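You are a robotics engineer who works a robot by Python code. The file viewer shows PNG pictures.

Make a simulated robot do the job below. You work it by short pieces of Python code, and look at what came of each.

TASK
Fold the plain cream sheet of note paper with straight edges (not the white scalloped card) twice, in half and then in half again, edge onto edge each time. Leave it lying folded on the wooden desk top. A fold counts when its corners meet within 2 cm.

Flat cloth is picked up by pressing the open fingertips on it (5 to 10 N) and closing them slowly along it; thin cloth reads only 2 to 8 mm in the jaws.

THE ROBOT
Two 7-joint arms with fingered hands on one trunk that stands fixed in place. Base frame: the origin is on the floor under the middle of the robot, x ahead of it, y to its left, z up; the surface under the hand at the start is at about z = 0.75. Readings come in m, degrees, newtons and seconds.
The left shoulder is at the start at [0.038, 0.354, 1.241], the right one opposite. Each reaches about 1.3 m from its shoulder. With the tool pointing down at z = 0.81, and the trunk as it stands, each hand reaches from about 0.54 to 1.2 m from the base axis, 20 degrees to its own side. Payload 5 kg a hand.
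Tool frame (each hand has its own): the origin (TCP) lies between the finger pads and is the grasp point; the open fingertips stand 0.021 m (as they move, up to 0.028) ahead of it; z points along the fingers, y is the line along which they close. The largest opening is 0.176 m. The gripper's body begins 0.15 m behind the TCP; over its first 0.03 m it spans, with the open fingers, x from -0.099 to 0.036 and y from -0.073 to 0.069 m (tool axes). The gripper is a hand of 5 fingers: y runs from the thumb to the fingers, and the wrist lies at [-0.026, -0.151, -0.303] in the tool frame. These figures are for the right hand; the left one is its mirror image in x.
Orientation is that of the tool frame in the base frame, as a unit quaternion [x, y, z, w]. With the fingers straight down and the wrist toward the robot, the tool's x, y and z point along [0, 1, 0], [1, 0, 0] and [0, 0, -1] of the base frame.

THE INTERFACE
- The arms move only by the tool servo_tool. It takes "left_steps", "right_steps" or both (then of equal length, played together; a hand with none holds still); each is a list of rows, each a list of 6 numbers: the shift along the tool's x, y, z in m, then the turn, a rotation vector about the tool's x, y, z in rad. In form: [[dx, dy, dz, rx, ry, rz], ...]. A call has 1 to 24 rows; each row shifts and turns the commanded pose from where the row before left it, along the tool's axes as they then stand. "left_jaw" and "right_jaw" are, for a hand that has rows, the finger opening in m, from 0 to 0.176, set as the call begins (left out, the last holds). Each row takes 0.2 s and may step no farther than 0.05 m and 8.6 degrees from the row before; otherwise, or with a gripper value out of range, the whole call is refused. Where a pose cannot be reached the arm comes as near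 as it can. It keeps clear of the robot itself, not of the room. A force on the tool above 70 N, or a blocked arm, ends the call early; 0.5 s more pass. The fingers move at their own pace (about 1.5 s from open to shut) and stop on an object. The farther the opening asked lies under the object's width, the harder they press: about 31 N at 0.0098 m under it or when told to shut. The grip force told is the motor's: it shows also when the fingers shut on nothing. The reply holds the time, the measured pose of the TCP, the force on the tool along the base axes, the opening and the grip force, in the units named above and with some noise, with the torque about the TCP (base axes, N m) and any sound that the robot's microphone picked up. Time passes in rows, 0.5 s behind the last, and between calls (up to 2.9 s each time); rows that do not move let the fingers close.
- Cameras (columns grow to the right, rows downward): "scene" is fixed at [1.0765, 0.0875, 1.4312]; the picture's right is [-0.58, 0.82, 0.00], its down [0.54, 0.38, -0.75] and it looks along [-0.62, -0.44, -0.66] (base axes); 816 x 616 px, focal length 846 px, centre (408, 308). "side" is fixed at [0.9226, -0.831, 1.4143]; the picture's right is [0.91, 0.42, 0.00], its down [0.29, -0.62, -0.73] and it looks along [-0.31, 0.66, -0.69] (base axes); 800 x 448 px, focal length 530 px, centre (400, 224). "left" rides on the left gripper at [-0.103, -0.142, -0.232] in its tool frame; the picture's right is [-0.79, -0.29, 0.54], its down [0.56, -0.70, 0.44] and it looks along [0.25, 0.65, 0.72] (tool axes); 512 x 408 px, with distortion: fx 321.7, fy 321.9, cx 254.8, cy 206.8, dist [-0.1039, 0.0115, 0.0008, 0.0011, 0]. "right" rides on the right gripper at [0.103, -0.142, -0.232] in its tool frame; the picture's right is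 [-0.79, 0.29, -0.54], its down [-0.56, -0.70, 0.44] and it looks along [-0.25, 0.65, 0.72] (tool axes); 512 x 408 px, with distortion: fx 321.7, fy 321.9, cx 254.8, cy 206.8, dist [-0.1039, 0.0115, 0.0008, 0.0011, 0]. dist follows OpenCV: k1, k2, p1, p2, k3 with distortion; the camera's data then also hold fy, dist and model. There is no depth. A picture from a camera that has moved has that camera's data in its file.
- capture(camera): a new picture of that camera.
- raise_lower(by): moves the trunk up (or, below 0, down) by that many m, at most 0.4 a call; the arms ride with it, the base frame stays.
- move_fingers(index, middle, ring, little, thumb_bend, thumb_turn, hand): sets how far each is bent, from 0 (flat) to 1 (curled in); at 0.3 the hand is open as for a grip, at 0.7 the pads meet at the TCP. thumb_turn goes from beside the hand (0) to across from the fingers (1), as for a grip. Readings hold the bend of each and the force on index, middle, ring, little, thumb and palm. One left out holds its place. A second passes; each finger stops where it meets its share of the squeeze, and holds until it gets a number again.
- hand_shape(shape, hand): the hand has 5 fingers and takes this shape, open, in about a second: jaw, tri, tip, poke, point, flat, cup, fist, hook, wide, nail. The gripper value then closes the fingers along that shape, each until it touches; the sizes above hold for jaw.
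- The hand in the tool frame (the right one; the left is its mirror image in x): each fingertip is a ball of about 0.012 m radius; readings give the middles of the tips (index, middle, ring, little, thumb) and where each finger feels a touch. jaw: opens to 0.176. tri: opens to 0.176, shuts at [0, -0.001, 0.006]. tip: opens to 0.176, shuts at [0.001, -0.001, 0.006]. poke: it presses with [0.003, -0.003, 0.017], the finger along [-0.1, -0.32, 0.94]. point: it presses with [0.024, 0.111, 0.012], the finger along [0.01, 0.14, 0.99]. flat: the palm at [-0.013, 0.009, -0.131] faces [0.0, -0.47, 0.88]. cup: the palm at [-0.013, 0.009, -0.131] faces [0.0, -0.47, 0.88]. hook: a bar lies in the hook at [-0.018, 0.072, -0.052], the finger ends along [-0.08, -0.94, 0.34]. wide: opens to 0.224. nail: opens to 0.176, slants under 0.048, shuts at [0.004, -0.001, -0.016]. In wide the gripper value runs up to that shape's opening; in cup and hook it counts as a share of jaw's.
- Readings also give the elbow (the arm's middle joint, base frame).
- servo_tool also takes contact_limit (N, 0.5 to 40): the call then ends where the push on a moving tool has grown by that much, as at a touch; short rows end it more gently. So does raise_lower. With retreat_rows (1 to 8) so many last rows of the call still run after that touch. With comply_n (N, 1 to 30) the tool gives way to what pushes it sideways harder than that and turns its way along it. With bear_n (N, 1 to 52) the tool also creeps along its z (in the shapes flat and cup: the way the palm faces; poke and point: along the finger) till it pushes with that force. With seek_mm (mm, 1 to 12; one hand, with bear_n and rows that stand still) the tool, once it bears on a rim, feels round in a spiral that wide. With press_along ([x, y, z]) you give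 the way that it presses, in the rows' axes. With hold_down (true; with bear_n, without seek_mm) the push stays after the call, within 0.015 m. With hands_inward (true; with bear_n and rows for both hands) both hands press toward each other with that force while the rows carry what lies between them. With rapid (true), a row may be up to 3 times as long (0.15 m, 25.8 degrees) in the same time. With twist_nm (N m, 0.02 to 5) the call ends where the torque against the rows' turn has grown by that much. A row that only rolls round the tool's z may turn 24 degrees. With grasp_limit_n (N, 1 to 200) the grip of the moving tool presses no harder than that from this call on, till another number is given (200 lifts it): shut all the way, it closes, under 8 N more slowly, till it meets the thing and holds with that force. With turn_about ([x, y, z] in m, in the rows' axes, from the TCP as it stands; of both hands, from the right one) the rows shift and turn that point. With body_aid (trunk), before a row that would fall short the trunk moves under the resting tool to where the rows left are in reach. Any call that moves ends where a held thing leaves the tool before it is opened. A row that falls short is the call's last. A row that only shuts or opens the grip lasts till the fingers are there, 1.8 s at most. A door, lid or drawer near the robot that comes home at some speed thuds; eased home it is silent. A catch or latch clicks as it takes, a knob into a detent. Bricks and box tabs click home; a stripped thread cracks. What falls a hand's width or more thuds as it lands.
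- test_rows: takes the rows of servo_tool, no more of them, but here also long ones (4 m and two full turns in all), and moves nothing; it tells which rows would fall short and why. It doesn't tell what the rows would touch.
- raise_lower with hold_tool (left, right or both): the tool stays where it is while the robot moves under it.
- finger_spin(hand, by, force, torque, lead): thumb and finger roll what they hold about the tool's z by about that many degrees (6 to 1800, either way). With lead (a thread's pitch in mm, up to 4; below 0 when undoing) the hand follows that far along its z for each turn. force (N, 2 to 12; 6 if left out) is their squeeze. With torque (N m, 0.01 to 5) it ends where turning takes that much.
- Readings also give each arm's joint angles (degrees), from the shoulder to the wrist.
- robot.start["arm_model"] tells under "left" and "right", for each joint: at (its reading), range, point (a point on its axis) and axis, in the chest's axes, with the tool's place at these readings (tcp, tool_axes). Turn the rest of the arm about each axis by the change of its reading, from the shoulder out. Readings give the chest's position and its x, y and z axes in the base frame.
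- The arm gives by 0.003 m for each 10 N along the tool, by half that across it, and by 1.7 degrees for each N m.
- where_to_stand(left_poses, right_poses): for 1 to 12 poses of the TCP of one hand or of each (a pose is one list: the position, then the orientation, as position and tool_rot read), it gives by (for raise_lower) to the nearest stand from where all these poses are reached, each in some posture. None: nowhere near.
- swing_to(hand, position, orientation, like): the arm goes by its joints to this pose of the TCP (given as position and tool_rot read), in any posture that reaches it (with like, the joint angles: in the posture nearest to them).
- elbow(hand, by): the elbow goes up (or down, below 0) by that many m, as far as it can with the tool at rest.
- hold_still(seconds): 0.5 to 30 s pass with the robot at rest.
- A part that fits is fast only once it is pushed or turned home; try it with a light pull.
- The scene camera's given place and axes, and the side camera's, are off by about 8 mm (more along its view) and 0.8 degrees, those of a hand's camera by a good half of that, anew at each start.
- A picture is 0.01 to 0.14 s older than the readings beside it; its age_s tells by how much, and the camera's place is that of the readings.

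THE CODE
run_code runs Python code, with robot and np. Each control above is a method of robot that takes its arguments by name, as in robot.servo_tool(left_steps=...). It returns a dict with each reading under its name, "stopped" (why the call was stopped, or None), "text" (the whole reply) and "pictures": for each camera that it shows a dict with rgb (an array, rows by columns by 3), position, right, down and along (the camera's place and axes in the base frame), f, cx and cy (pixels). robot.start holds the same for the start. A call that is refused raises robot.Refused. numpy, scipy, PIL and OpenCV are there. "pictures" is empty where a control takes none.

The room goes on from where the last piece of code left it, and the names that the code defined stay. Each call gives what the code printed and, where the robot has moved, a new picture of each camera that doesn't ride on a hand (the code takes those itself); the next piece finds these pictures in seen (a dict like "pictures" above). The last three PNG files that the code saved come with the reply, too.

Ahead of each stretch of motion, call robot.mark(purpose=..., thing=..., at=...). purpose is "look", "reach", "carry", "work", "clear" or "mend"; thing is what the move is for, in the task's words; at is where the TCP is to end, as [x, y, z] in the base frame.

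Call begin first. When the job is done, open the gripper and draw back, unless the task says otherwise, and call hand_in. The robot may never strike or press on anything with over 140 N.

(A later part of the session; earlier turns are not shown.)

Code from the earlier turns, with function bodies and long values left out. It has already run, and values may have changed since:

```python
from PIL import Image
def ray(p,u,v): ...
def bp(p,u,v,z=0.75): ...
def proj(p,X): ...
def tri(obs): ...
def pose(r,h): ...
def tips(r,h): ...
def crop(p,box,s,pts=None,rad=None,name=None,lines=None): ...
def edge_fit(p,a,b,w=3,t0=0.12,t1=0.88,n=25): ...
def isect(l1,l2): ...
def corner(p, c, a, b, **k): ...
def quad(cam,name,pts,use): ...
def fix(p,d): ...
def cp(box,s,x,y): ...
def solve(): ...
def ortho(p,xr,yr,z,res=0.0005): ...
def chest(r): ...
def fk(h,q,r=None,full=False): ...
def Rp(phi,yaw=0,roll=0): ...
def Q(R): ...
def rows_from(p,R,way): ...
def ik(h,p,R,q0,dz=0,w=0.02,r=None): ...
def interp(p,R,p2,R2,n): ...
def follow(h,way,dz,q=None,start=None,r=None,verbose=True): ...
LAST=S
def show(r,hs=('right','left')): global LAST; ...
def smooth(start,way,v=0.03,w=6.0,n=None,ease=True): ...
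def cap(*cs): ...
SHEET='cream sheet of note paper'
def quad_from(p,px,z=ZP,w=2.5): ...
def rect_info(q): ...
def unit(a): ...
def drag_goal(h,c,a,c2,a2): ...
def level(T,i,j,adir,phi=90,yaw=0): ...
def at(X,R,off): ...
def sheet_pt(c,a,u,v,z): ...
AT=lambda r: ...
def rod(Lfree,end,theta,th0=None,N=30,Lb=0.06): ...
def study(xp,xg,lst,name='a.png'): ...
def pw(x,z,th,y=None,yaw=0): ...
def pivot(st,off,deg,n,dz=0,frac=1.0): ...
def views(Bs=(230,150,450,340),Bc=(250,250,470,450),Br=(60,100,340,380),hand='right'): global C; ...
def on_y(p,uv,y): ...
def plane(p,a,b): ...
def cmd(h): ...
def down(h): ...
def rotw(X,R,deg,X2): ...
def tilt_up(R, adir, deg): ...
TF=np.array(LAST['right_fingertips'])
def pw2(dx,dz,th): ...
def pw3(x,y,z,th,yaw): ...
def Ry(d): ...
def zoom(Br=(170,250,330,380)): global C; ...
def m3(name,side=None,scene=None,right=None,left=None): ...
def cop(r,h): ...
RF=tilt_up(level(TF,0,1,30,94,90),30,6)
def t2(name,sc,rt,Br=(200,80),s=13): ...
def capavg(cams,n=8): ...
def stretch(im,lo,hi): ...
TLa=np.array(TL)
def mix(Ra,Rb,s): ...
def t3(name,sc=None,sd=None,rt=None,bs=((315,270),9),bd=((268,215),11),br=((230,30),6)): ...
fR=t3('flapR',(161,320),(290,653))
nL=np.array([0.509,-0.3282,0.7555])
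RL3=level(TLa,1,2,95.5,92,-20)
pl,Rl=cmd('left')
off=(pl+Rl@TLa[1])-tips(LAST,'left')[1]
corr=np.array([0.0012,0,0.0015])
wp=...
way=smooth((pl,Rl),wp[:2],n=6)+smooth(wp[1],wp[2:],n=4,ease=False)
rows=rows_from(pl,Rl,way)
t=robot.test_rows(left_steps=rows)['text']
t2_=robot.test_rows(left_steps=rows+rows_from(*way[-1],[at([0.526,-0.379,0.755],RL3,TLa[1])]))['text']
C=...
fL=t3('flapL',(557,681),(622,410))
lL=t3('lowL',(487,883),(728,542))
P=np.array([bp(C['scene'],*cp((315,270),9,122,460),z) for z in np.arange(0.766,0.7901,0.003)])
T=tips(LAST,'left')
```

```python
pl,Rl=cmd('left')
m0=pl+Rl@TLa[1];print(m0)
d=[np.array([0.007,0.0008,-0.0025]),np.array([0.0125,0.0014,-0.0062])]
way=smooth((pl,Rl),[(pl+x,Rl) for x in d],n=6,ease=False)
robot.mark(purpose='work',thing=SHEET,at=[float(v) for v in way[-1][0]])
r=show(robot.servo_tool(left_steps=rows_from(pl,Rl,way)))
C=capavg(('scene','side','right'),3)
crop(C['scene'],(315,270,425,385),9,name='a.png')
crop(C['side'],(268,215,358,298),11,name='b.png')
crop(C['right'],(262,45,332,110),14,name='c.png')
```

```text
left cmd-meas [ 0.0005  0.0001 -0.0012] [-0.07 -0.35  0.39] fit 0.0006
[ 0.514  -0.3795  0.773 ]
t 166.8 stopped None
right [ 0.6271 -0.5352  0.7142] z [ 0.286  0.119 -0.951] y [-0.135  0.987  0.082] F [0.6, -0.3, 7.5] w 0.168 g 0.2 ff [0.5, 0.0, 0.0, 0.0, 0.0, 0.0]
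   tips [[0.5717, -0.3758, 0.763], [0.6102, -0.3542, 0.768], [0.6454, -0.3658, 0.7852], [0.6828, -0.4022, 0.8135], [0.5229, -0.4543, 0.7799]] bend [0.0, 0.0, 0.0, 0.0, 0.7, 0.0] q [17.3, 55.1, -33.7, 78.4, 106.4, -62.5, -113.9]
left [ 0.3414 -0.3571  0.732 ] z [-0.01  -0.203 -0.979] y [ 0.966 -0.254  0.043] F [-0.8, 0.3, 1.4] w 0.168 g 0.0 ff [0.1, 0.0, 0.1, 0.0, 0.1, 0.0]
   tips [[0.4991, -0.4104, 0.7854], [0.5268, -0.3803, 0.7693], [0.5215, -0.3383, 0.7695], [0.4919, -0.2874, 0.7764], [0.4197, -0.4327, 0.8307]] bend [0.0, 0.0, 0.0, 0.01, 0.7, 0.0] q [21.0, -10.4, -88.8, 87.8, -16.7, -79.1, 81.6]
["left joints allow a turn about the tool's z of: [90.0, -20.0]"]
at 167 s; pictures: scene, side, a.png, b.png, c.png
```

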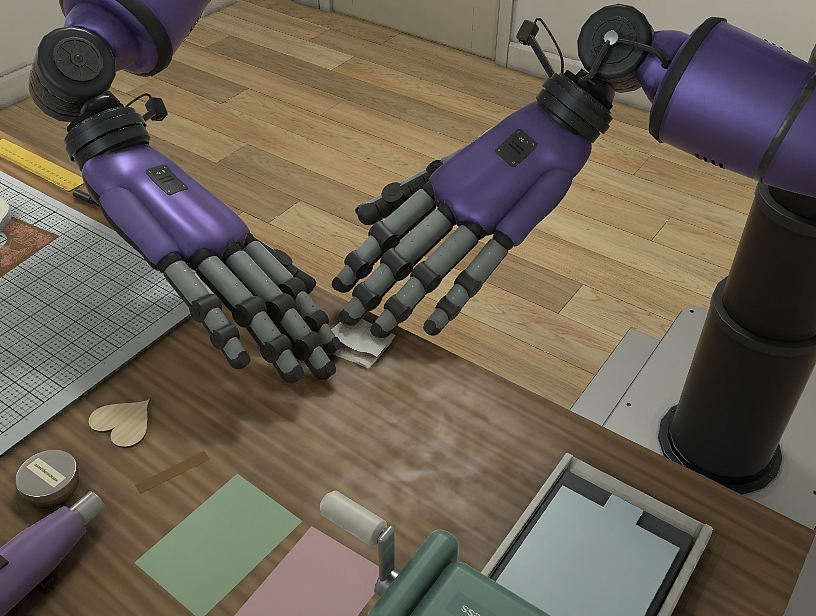

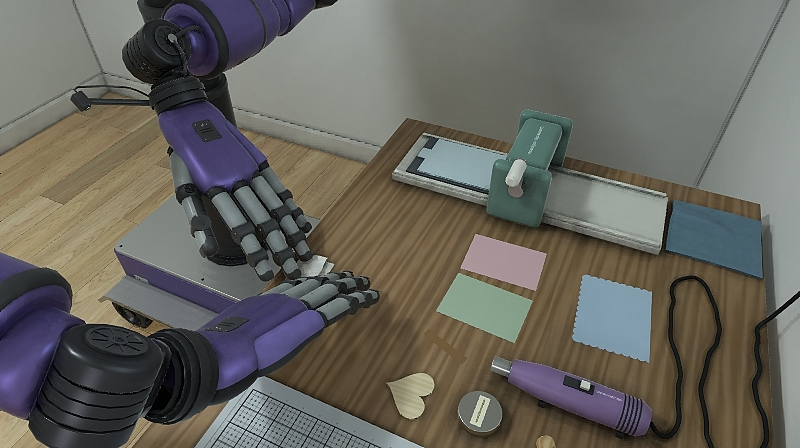

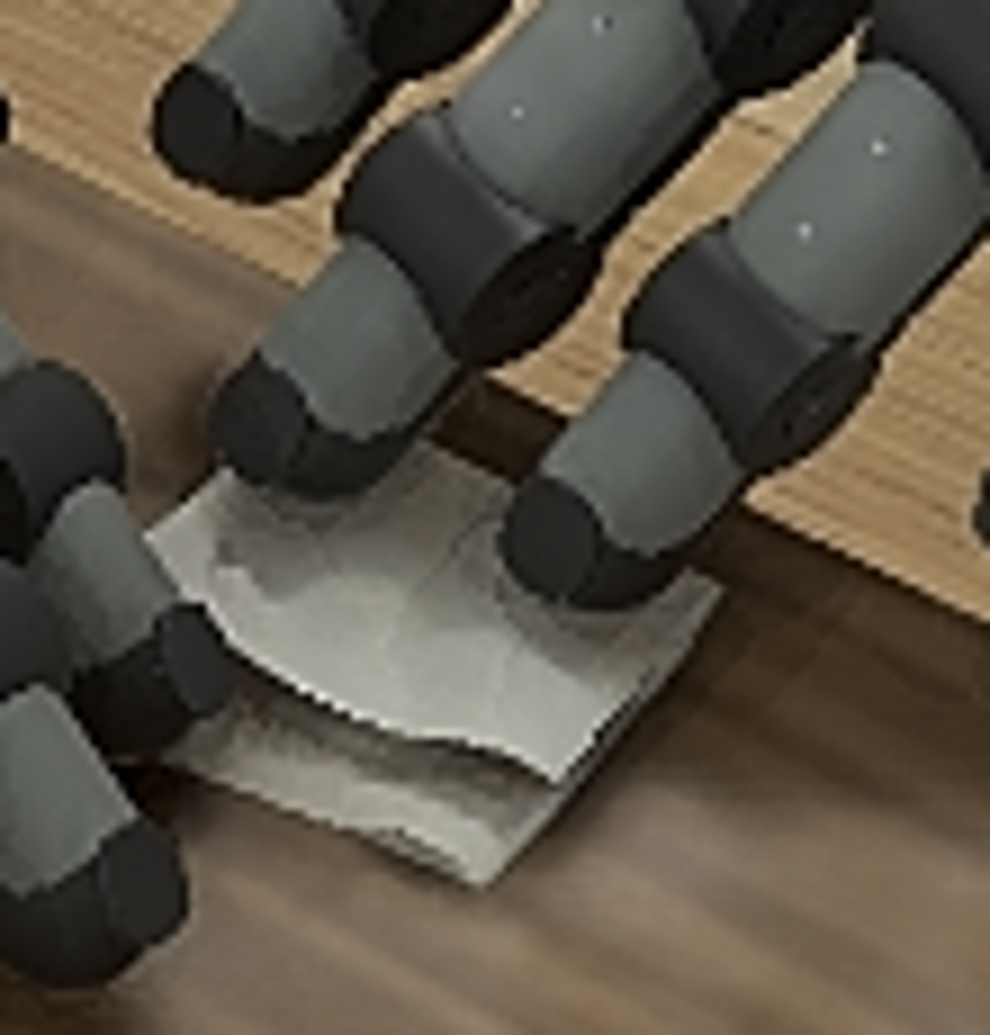

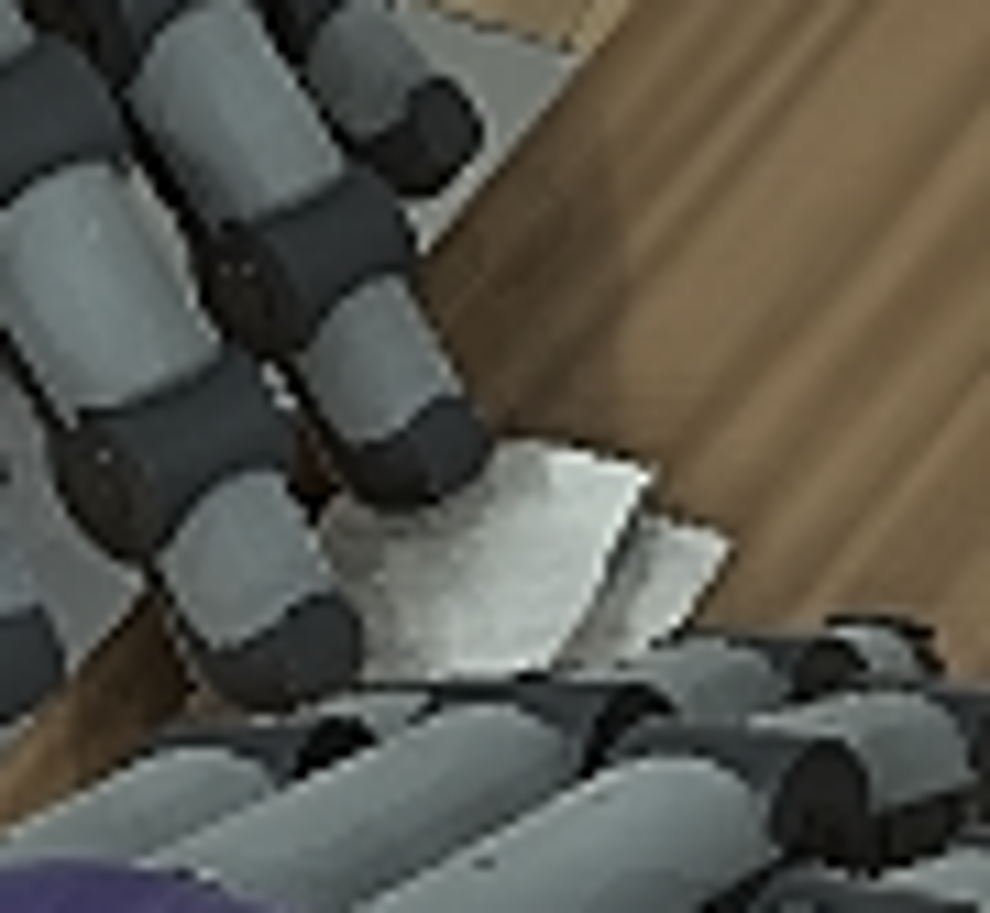

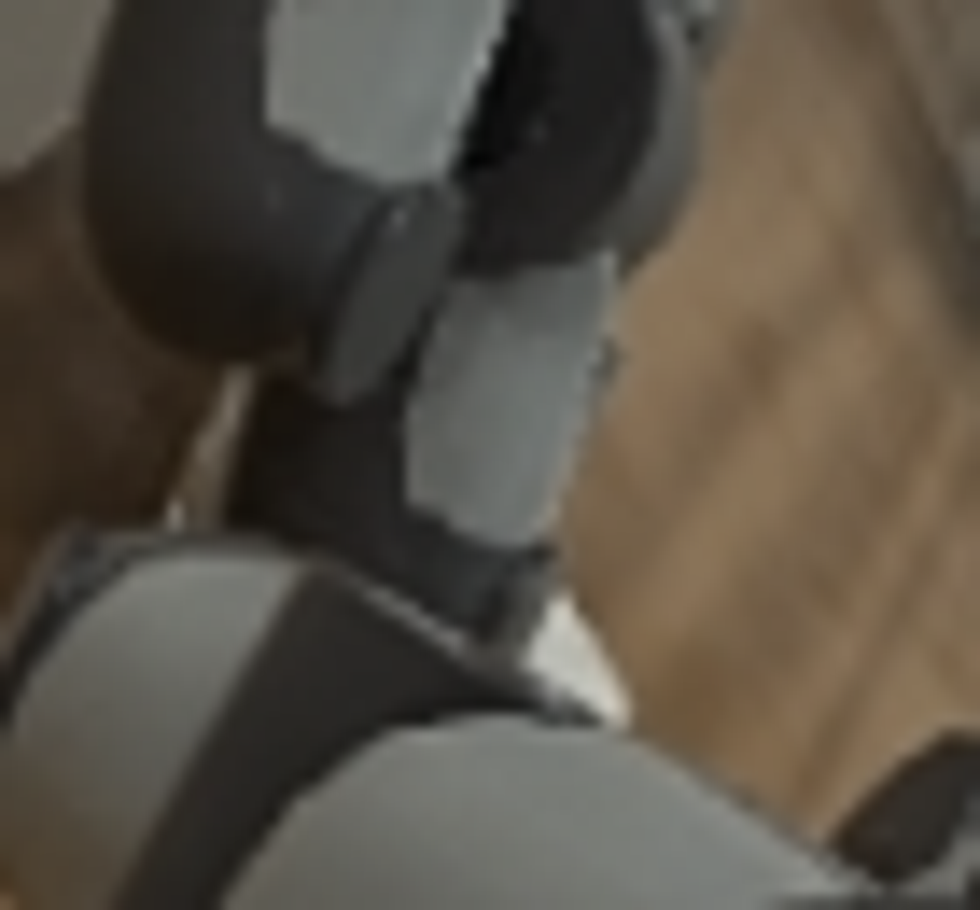

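```python
fL=t3('flapL',(558,785),(655,467))
lL=t3('lowL',(485,888),(731,543))
print('noseL',bp(C['scene'],*cp((315,270),9,724,588),0.755))
for uv in [(680,568),(505,485),(430,440)]: print('nose',uv,[bp(C['scene'],*cp((315,270),9,*uv),z).round(4) for z in (0.755,0.758)])
for uv in [(146,537),(225,640),(310,700),(400,735)]: print('flap edge',uv,[bp(C['scene'],*cp((315,270),9,*uv),z).round(4) for z in (0.755,0.76,0.765,0.77)])
print('nose in right cam',[on_y(C['right'],cp((262,45),14,168,515),y).round(4) for y in (-0.38,-0.39,-0.395)],[bp(C['right'],*cp((262,45),14,168,515),z).round(4) for z in (0.754,0.757)],bp(C['right'],*cp((262,45),14,232,372),0.755))
```

```text
flapL [ 0.5551 -0.3201  0.7608] [0.0005 0.0005]
lowL [ 0.5684 -0.322   0.7519] [0.0001 0.0001]
noseL [ 0.5098 -0.3276  0.755 ]
nose (680, 568) [array([ 0.5101, -0.3345,  0.755 ]), array([ 0.5127, -0.3326,  0.758 ])]
nose (505, 485) [array([ 0.5108, -0.3625,  0.755 ]), array([ 0.5133, -0.3605,  0.758 ])]
nose (430, 440) [array([ 0.5096, -0.3759,  0.755 ]), array([ 0.5121, -0.3738,  0.758 ])]
flap edge (146, 537) [array([ 0.546 , -0.3945,  0.755 ]), array([ 0.55 , -0.391,  0.76 ]), array([ 0.554 , -0.3874,  0.765 ]), array([ 0.5579, -0.3838,  0.77  ])]
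flap edge (225, 640) [array([ 0.5551, -0.3741,  0.755 ]), array([ 0.559 , -0.3706,  0.76  ]), array([ 0.5629, -0.3672,  0.765 ]), array([ 0.5668, -0.3638,  0.77  ])]
flap edge (310, 700) [array([ 0.5574, -0.3584,  0.755 ]), array([ 0.5613, -0.355 ,  0.76  ]), array([ 0.5651, -0.3517,  0.765 ]), array([ 0.569 , -0.3484,  0.77  ])]
flap edge (400, 735) [array([ 0.5557, -0.3452,  0.755 ]), array([ 0.5596, -0.3419,  0.76  ]), array([ 0.5635, -0.3387,  0.765 ]), array([ 0.5674, -0.3355,  0.77  ])]
nose in right cam [array([ 0.5146, -0.38  ,  0.7584]), array([ 0.5137, -0.39  ,  0.7622]), array([ 0.5132, -0.395 ,  0.7642])] [array([ 0.5156, -0.3687,  0.754 ]), array([ 0.5149, -0.3765,  0.757 ])] [ 0.5112 -0.3429  0.755 ]
at 167 s; pictures: none, as the robot has not moved
```

```python
pl,Rl=cmd('left')
d=[np.array([0.0012,0,-0.003]),np.array([0.002,0,-0.006]),np.array([0.0022,0,-0.009]),np.array([0.0022,0,-0.012])]
way=[(pl+x,Rl) for x in d]+[(pl+d[-1],Rl)]*5
robot.mark(purpose='work',thing=SHEET,at=[float(v) for v in way[-1][0]])
r=show(robot.servo_tool(left_steps=rows_from(pl,Rl,way),bear_n=14,press_along=down('left')))
print(cop(LAST,'left'))
C=capavg(('scene','side','right'),3)
crop(C['scene'],(315,270,425,385),9,name='a.png')
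crop(C['side'],(268,215,358,298),11,name='b.png')
crop(C['right'],(262,45,332,110),14,name='c.png')
```

```text
left cmd-meas [ 0.0002  0.0007 -0.0001] [0.02 0.89 0.14] fit 0.0007
t 169.1 stopped None
right [ 0.6269 -0.5355  0.714 ] z [ 0.288  0.115 -0.951] y [-0.135  0.988  0.078] F [0.1, -0.7, 7.1] w 0.168 g 0.0 ff [0.4, 0.0, 0.0, 0.0, 0.1, 0.1]
   tips [[0.5733, -0.3769, 0.7629], [0.61, -0.3543, 0.767], [0.6451, -0.3659, 0.7844], [0.6824, -0.4021, 0.8129], [0.5226, -0.4543, 0.7791]] bend [0.0, 0.0, 0.0, 0.0, 0.7, 0.0] q [17.3, 55.1, -33.7, 78.4, 106.2, -62.4, -113.8]
left [ 0.3463 -0.358   0.7143] z [ 0.045 -0.209 -0.977] y [ 0.964 -0.246  0.097] F [-2.8, 0.1, 11.8] w 0.168 g 0.0 ff [0.0, 0.0, 0.0, 0.0, 0.0, 0.0]
   tips [[0.5012, -0.4099, 0.7765], [0.5293, -0.379, 0.7635], [0.5252, -0.3374, 0.7627], [0.4934, -0.2861, 0.7676], [0.4196, -0.4325, 0.8175]] bend [0.0, 0.0, 0.0, 0.01, 0.7, 0.0] q [20.1, -10.4, -90.3, 85.2, -21.2, -77.1, 83.8]
["left joints allow a turn about the tool's z of: [100.0, -10.0]"]
[ 0.517  -0.3509]
at 169 s; pictures: scene, side, a.png, b.png, c.png
```

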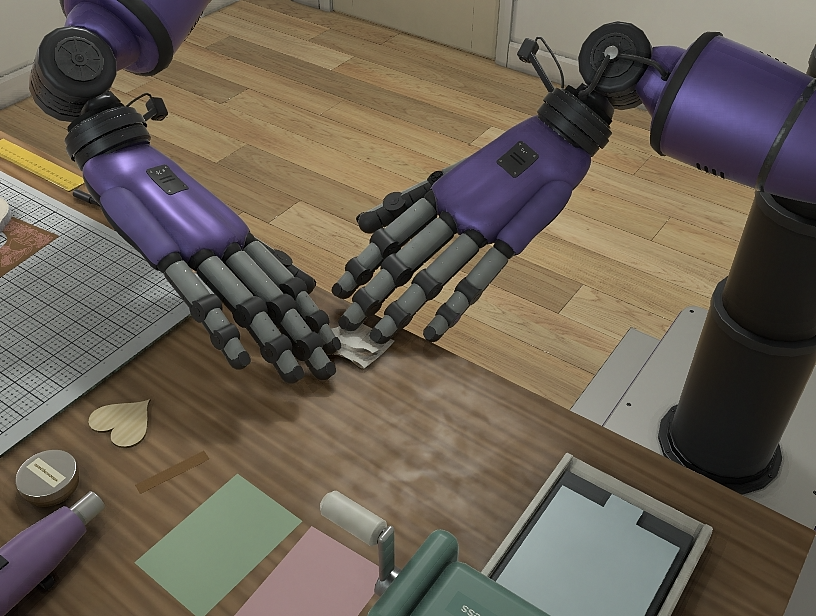

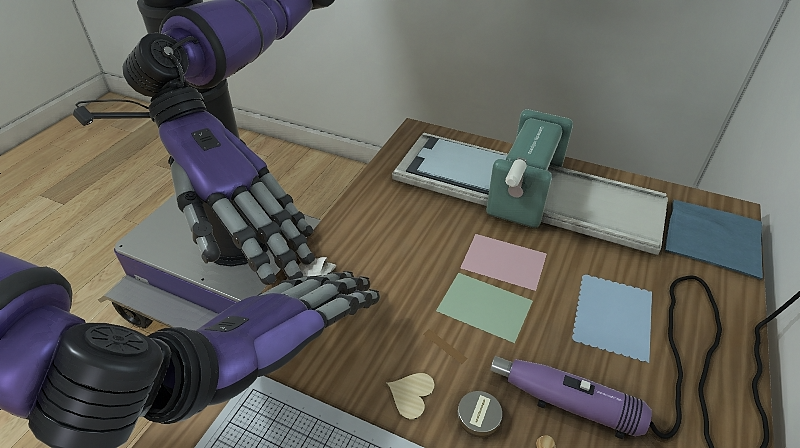

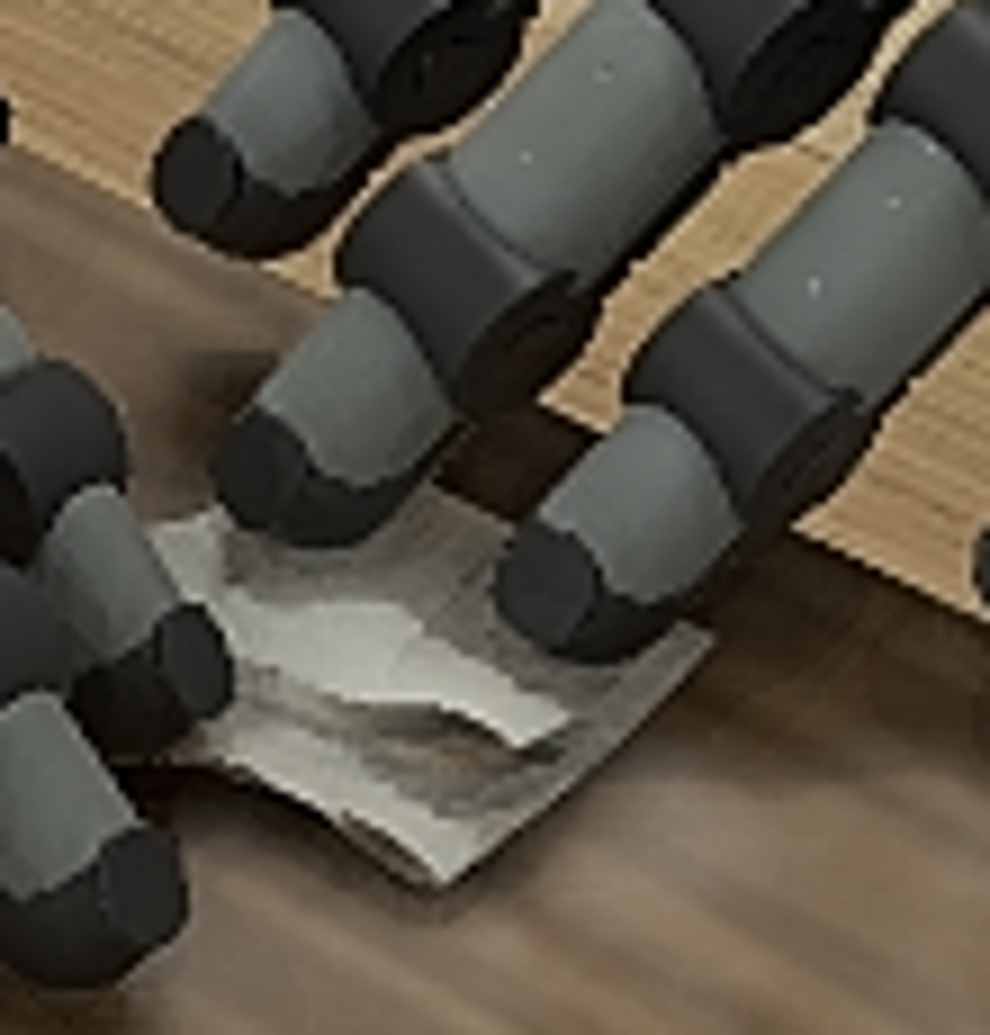

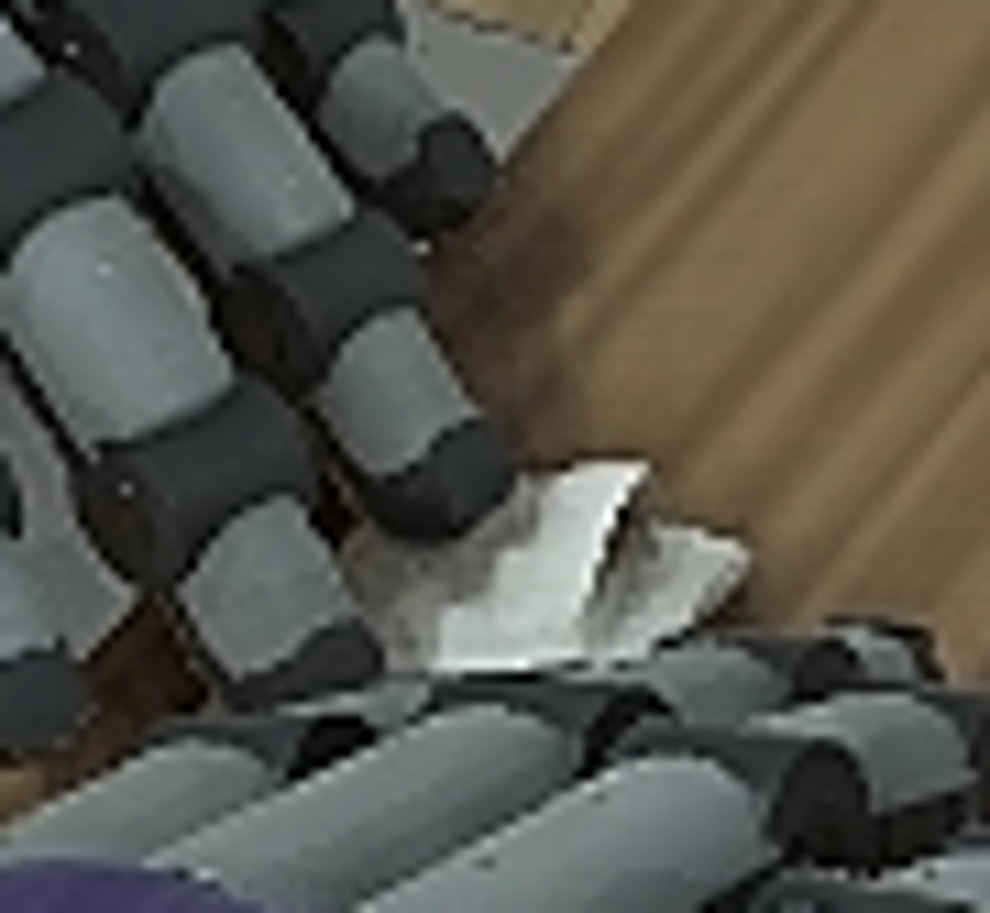

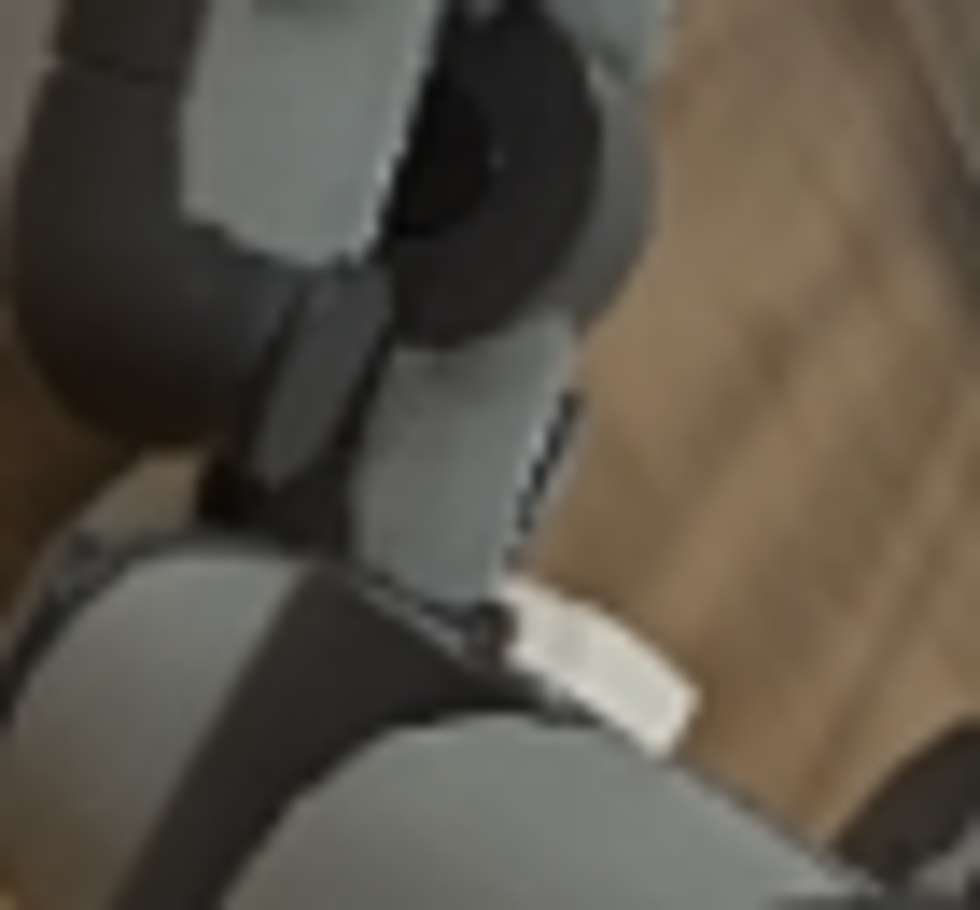

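```python
pr,Rr=cmd('right')
i0=pr+Rr@np.array(TF[0]);print(i0)
wp=[at([i0[0]+0.003,i0[1]+0.001,0.768],Rr,TF[0]),at([0.578,-0.376,0.787],RF,TF[0]),at([0.570,-0.376,0.803],RF,TF[0])]
way=smooth((pr,Rr),wp,n=7)
robot.mark(purpose='reach',thing=SHEET,at=[float(v) for v in way[-1][0]])
r=show(robot.servo_tool(right_steps=rows_from(pr,Rr,way)))
C=capavg(('scene','side','right'),4)
crop(C['scene'],(315,290,405,380),11,name='a.png')
crop(C['side'],(268,215,358,298),11,name='b.png')
uv=proj(C['right'],np.array([0.54,-0.365,0.76]))[0];Br=(int(uv[0])-35,int(uv[1])-35);print(Br)
crop(C['right'],(*Br,Br[0]+70,Br[1]+70),14,name='c.png')
```

```text
right cmd-meas [-0.0001 -0.0026 -0.0012] [-2.92 -1.19  0.35] fit 0.0006
[ 0.5698 -0.3764  0.7513]
t 171.0 stopped None
right [ 0.6268 -0.535   0.7584] z [ 0.288  0.107 -0.952] y [-0.145  0.987  0.067] F [-0.3, -0.4, 0.1] w 0.168 g 0.0 ff [0.1, 0.0, 0.0, 0.1, 0.0, 0.0]
   tips [[0.5701, -0.3761, 0.8046], [0.608, -0.3534, 0.8093], [0.6432, -0.3644, 0.8268], [0.6808, -0.3999, 0.8559], [0.5216, -0.4541, 0.8224]] bend [0.0, 0.0, 0.0, 0.0, 0.7, 0.0] q [17.2, 58.3, -32.6, 83.8, 105.9, -63.0, -109.7]
left [ 0.3474 -0.3574  0.714 ] z [ 0.051 -0.206 -0.977] y [ 0.964 -0.245  0.102] F [-0.3, -0.8, 10.0] w 0.168 g 0.1 ff [0.0, 0.1, 0.0, 0.0, 0.1, 0.0]
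   tips [[0.5021, -0.4091, 0.777], [0.5297, -0.3776, 0.7632], [0.5254, -0.3358, 0.7618], [0.494, -0.2853, 0.7683], [0.4203, -0.432, 0.8175]] bend [0.0, 0.0, 0.0, 0.01, 0.7, 0.0] q [20.1, -10.5, -90.3, 85.1, -21.4, -77.2, 83.9]
["right joints allow a turn about the tool's z of: [60.0, -120.0]"]
(228, 80)
at 171 s; pictures: scene, side, a.png, b.png, c.png
```

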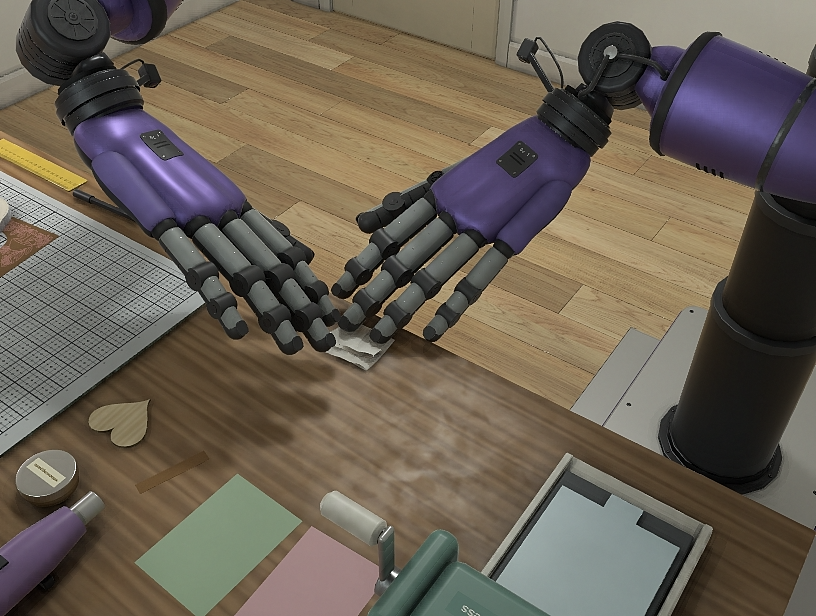

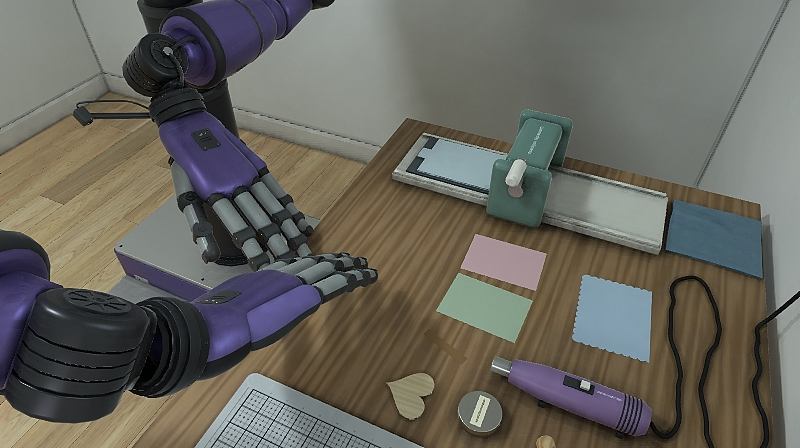

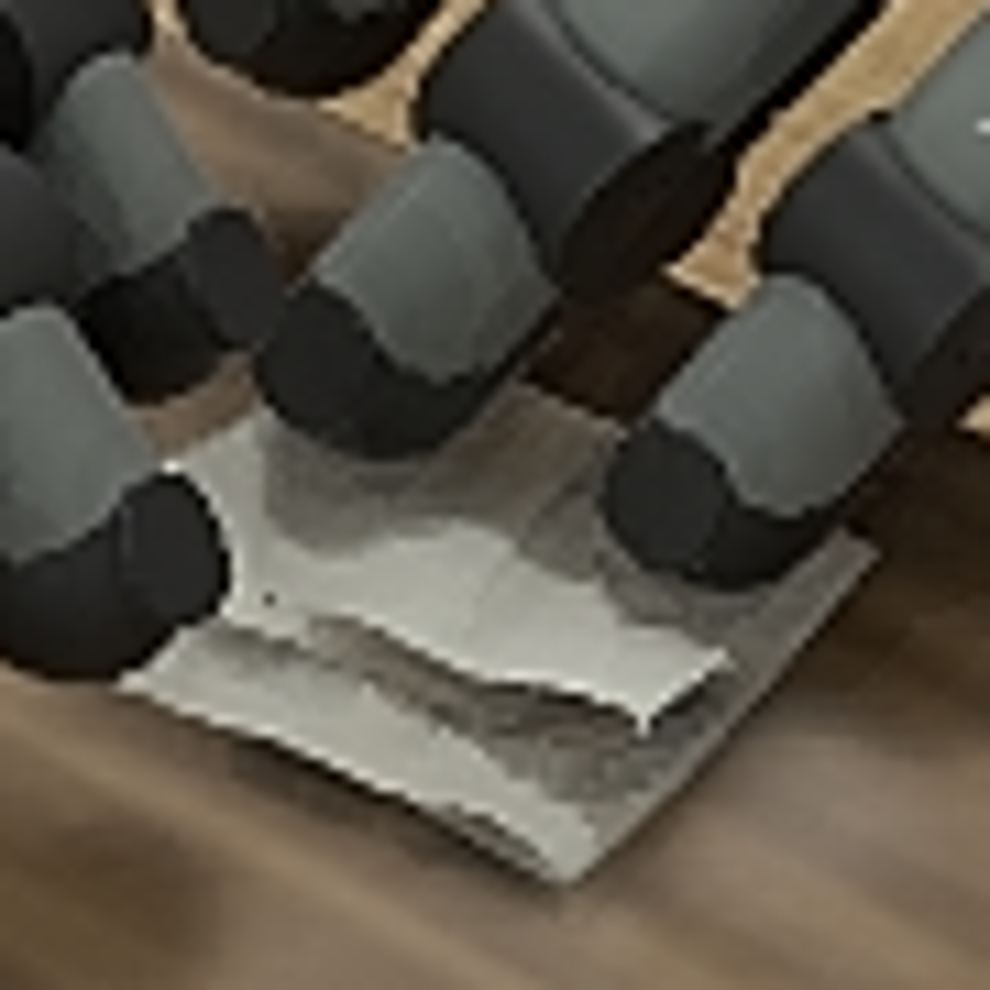

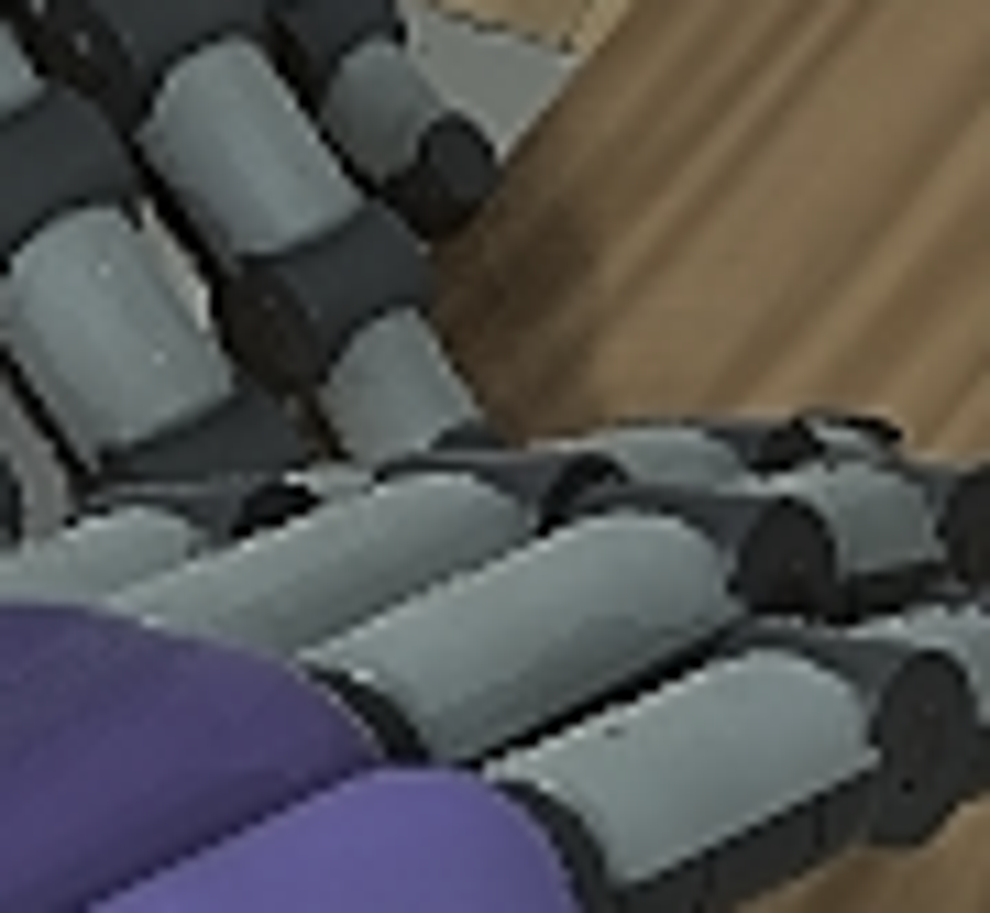

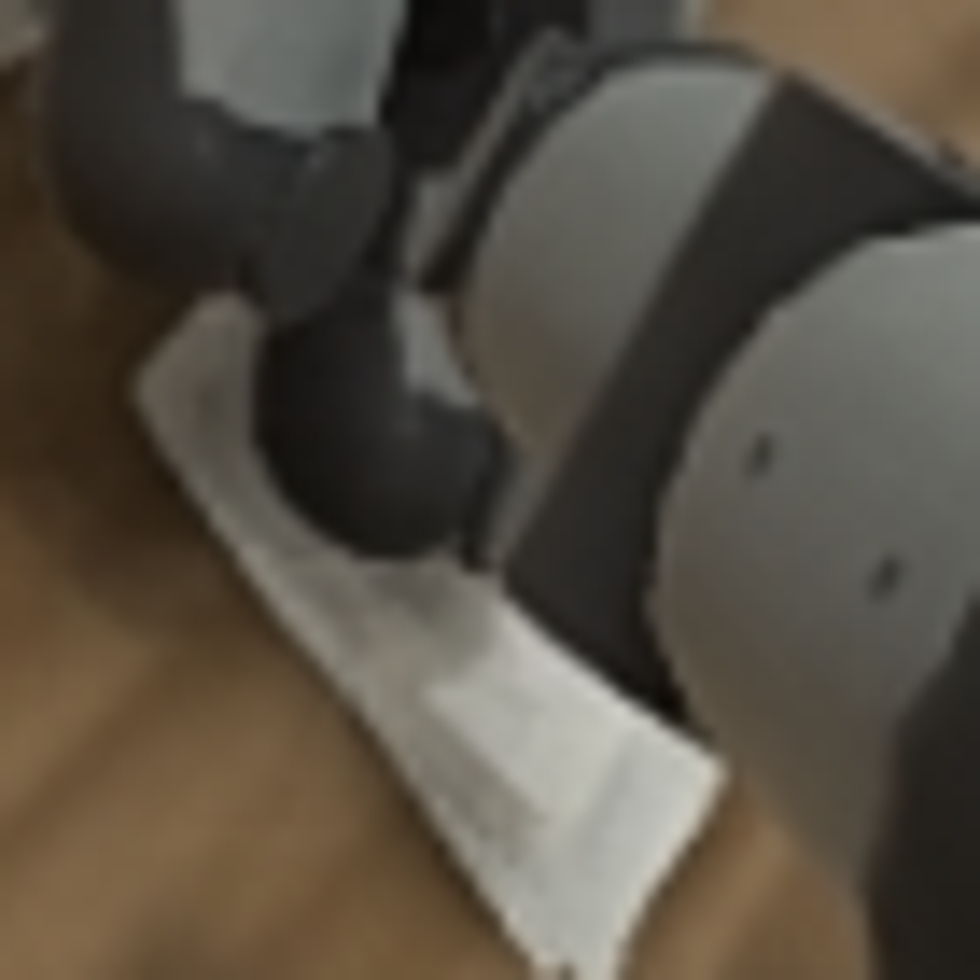

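```python
Br=(230,100)
im=crop(C['right'],(230,100,290,165),16);Image.fromarray(stretch(im,60,230)).save('a.png')
bs=((315,290),11)
for nm,uv in [('noseL',(880,548)),('lowL',(570,888)),('lowedge',(120,688)),('lowedge',(400,795)),('nose',(520,382))]:
    print(nm,bp(C['scene'],*cp(*bs,*uv),0.752).round(4))
for nm,uv in [('flapL',(643,732)),('flap',(330,620)),('flap',(290,638)),('flapRedge',(165,465))]:
    print(nm,[bp(C['scene'],*cp(*bs,*uv),z).round(4) for z in (0.754,0.76,0.766)])
print('noseR',bp(C['right'],*cp((228,80),14,130,395),0.752))
```

```text
noseL [ 0.5137 -0.3254  0.752 ]
lowL [ 0.5725 -0.3218  0.752 ]
lowedge [ 0.5769 -0.3774  0.752 ]
lowedge [ 0.5722 -0.3441  0.752 ]
nose [ 0.5155 -0.3722  0.752 ]
flapL [array([ 0.5519, -0.328 ,  0.754 ]), array([ 0.5566, -0.3243,  0.76  ]), array([ 0.5612, -0.3206,  0.766 ])]
flap [array([ 0.5578, -0.3646,  0.754 ]), array([ 0.5624, -0.3606,  0.76  ]), array([ 0.567 , -0.3566,  0.766 ])]
flap [array([ 0.5623, -0.3663,  0.754 ]), array([ 0.5669, -0.3623,  0.76  ]), array([ 0.5715, -0.3583,  0.766 ])]
flapRedge [array([ 0.5495, -0.3936,  0.754 ]), array([ 0.5542, -0.3893,  0.76  ]), array([ 0.559, -0.385,  0.766])]
noseR [ 0.5138 -0.3935  0.752 ]
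at 171 s; pictures: a.png
```

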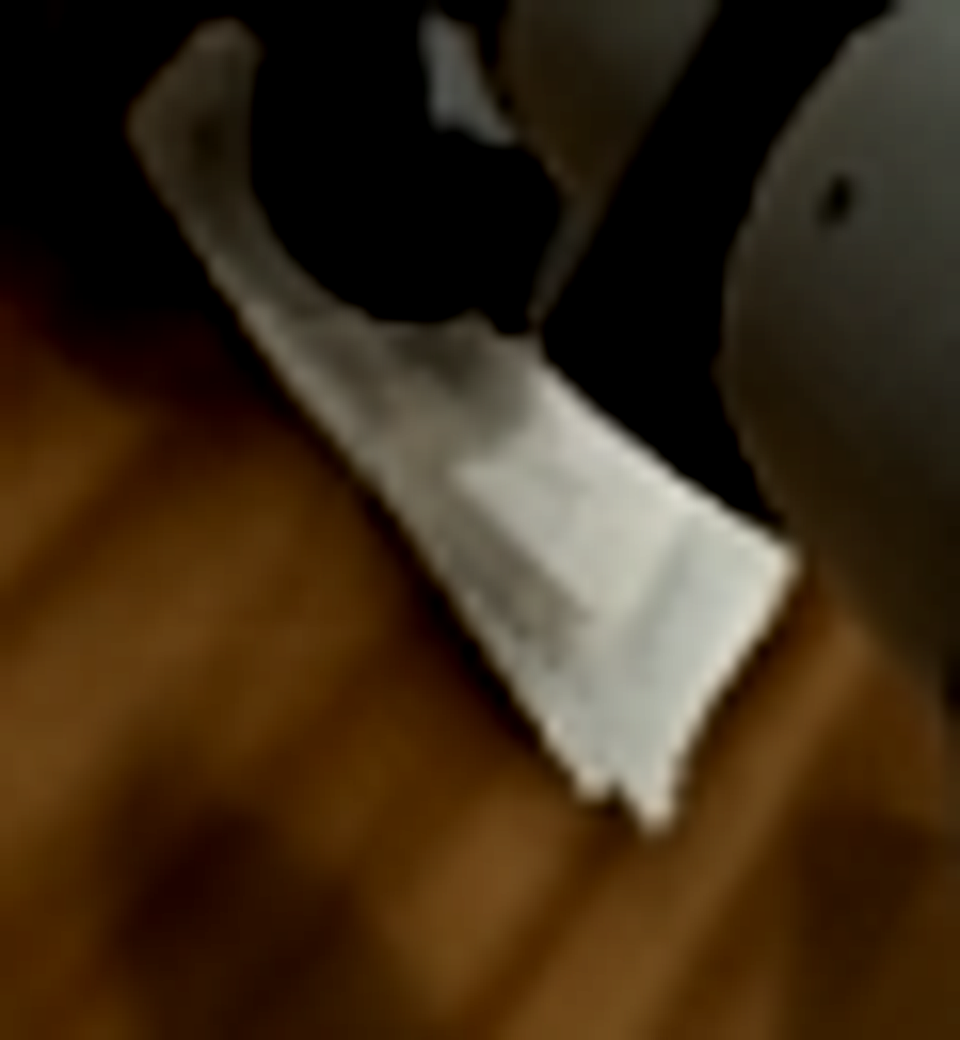

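```python
for nm,uv in [('noseR',(125,125)),('c1',(590,800)),('c2',(657,835)),('flap?',(560,680)),('flap edge?',(620,620)),('flap edge?',(700,520)),('edge',(800,560))]:
    print(nm,[bp(C['right'],*cp((230,100),16,*uv),z).round(4) for z in (0.751,0.755,0.76)])
im=crop(C['right'],(245,120,285,158),25);Image.fromarray(stretch(im,130,225)).save('a.png')
```

```text
noseR [array([ 0.514 , -0.3903,  0.751 ]), array([ 0.5134, -0.3974,  0.755 ]), array([ 0.5126, -0.4062,  0.76  ])]
c1 [array([ 0.5716, -0.3885,  0.751 ]), array([ 0.5696, -0.3955,  0.755 ]), array([ 0.5672, -0.4044,  0.76  ])]
c2 [array([ 0.5776, -0.3831,  0.751 ]), array([ 0.5756, -0.3903,  0.755 ]), array([ 0.573 , -0.3993,  0.76  ])]
flap? [array([ 0.5642, -0.3824,  0.751 ]), array([ 0.5625, -0.3897,  0.755 ]), array([ 0.5602, -0.3987,  0.76  ])]
flap edge? [array([ 0.5654, -0.3698,  0.751 ]), array([ 0.5636, -0.3773,  0.755 ]), array([ 0.5613, -0.3867,  0.76  ])]
flap edge? [array([ 0.566 , -0.3501,  0.751 ]), array([ 0.5642, -0.358 ,  0.755 ]), array([ 0.562 , -0.3679,  0.76  ])]
edge [array([ 0.5751, -0.3391,  0.751 ]), array([ 0.5731, -0.3473,  0.755 ]), array([ 0.5706, -0.3575,  0.76  ])]
at 171 s; pictures: a.png
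```

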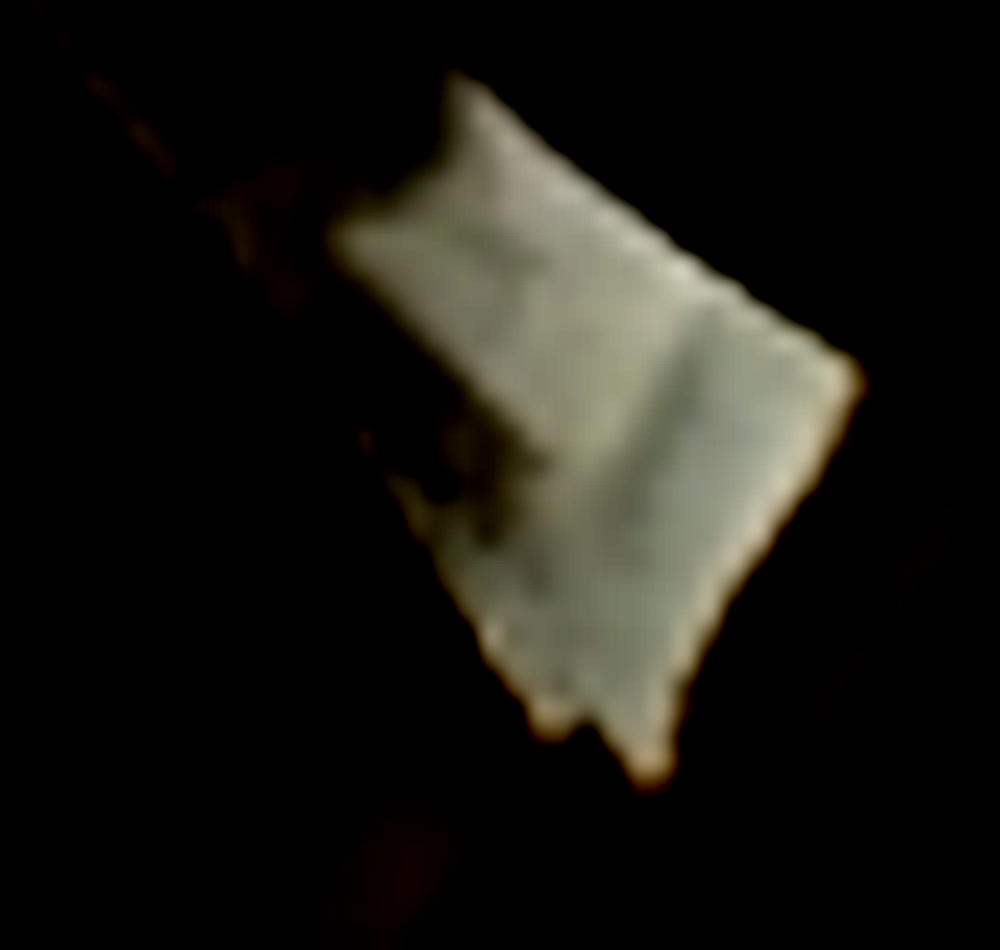

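```python
RL4=level(TLa,1,2,90.5,92,-25)
pl,Rl=cmd('left')
m0=pl+Rl@TLa[1];print(m0)
wp=[at([0.5285,-0.3785,0.767],Rl,TLa[1]),at([0.524,-0.3785,0.776],mix(Rl,RL4,0.5),TLa[1]),at([0.516,-0.380,0.776],RL4,TLa[1])]
way=smooth((pl,Rl),wp,n=7)
robot.mark(purpose='work',thing=SHEET,at=[float(v) for v in way[-1][0]])
r=show(robot.servo_tool(left_steps=rows_from(pl,Rl,way)))
C=capavg(('scene','side','right'),4)
crop(C['scene'],(315,290,405,380),11,name='a.png')
crop(C['right'],(228,90,298,165),14,name='c.png')
```

```text
left cmd-meas [-0.0039  0.0003 -0.007 ] [ 0.13  3.96 -0.32] fit 0.0006
[ 0.5277 -0.3785  0.7427]
t 172.9 stopped None
right [ 0.6262 -0.536   0.7568] z [ 0.284  0.108 -0.953] y [-0.145  0.987  0.069] F [-0.7, -1.0, 0.1] w 0.168 g 0.1 ff [0.1, 0.0, 0.1, 0.0, 0.0, 0.0]
   tips [[0.5697, -0.3772, 0.8035], [0.6075, -0.3545, 0.8081], [0.6428, -0.3655, 0.8254], [0.6806, -0.4011, 0.8543], [0.5212, -0.4553, 0.8214]] bend [0.0, 0.0, 0.0, 0.0, 0.7, 0.0] q [17.4, 58.1, -32.7, 83.4, 106.0, -63.3, -109.9]
left [ 0.3337 -0.3442  0.7395] z [-0.03  -0.199 -0.98 ] y [ 0.943 -0.331  0.038] F [-0.6, -1.5, -0.4] w 0.168 g 0.0 ff [0.0, 0.0, 0.1, 0.1, 0.0, 0.0]
   tips [[0.4868, -0.4102, 0.7921], [0.5157, -0.3824, 0.7762], [0.5156, -0.3391, 0.7759], [0.4887, -0.2874, 0.7837], [0.4061, -0.4262, 0.8376]] bend [0.0, 0.0, 0.0, 0.01, 0.7, 0.0] q [21.8, -7.7, -88.8, 91.9, -14.1, -77.9, 77.4]
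["left joints allow a turn about the tool's z of: [90.0, -20.0]"]
at 173 s; pictures: scene, side, a.png, c.png
```

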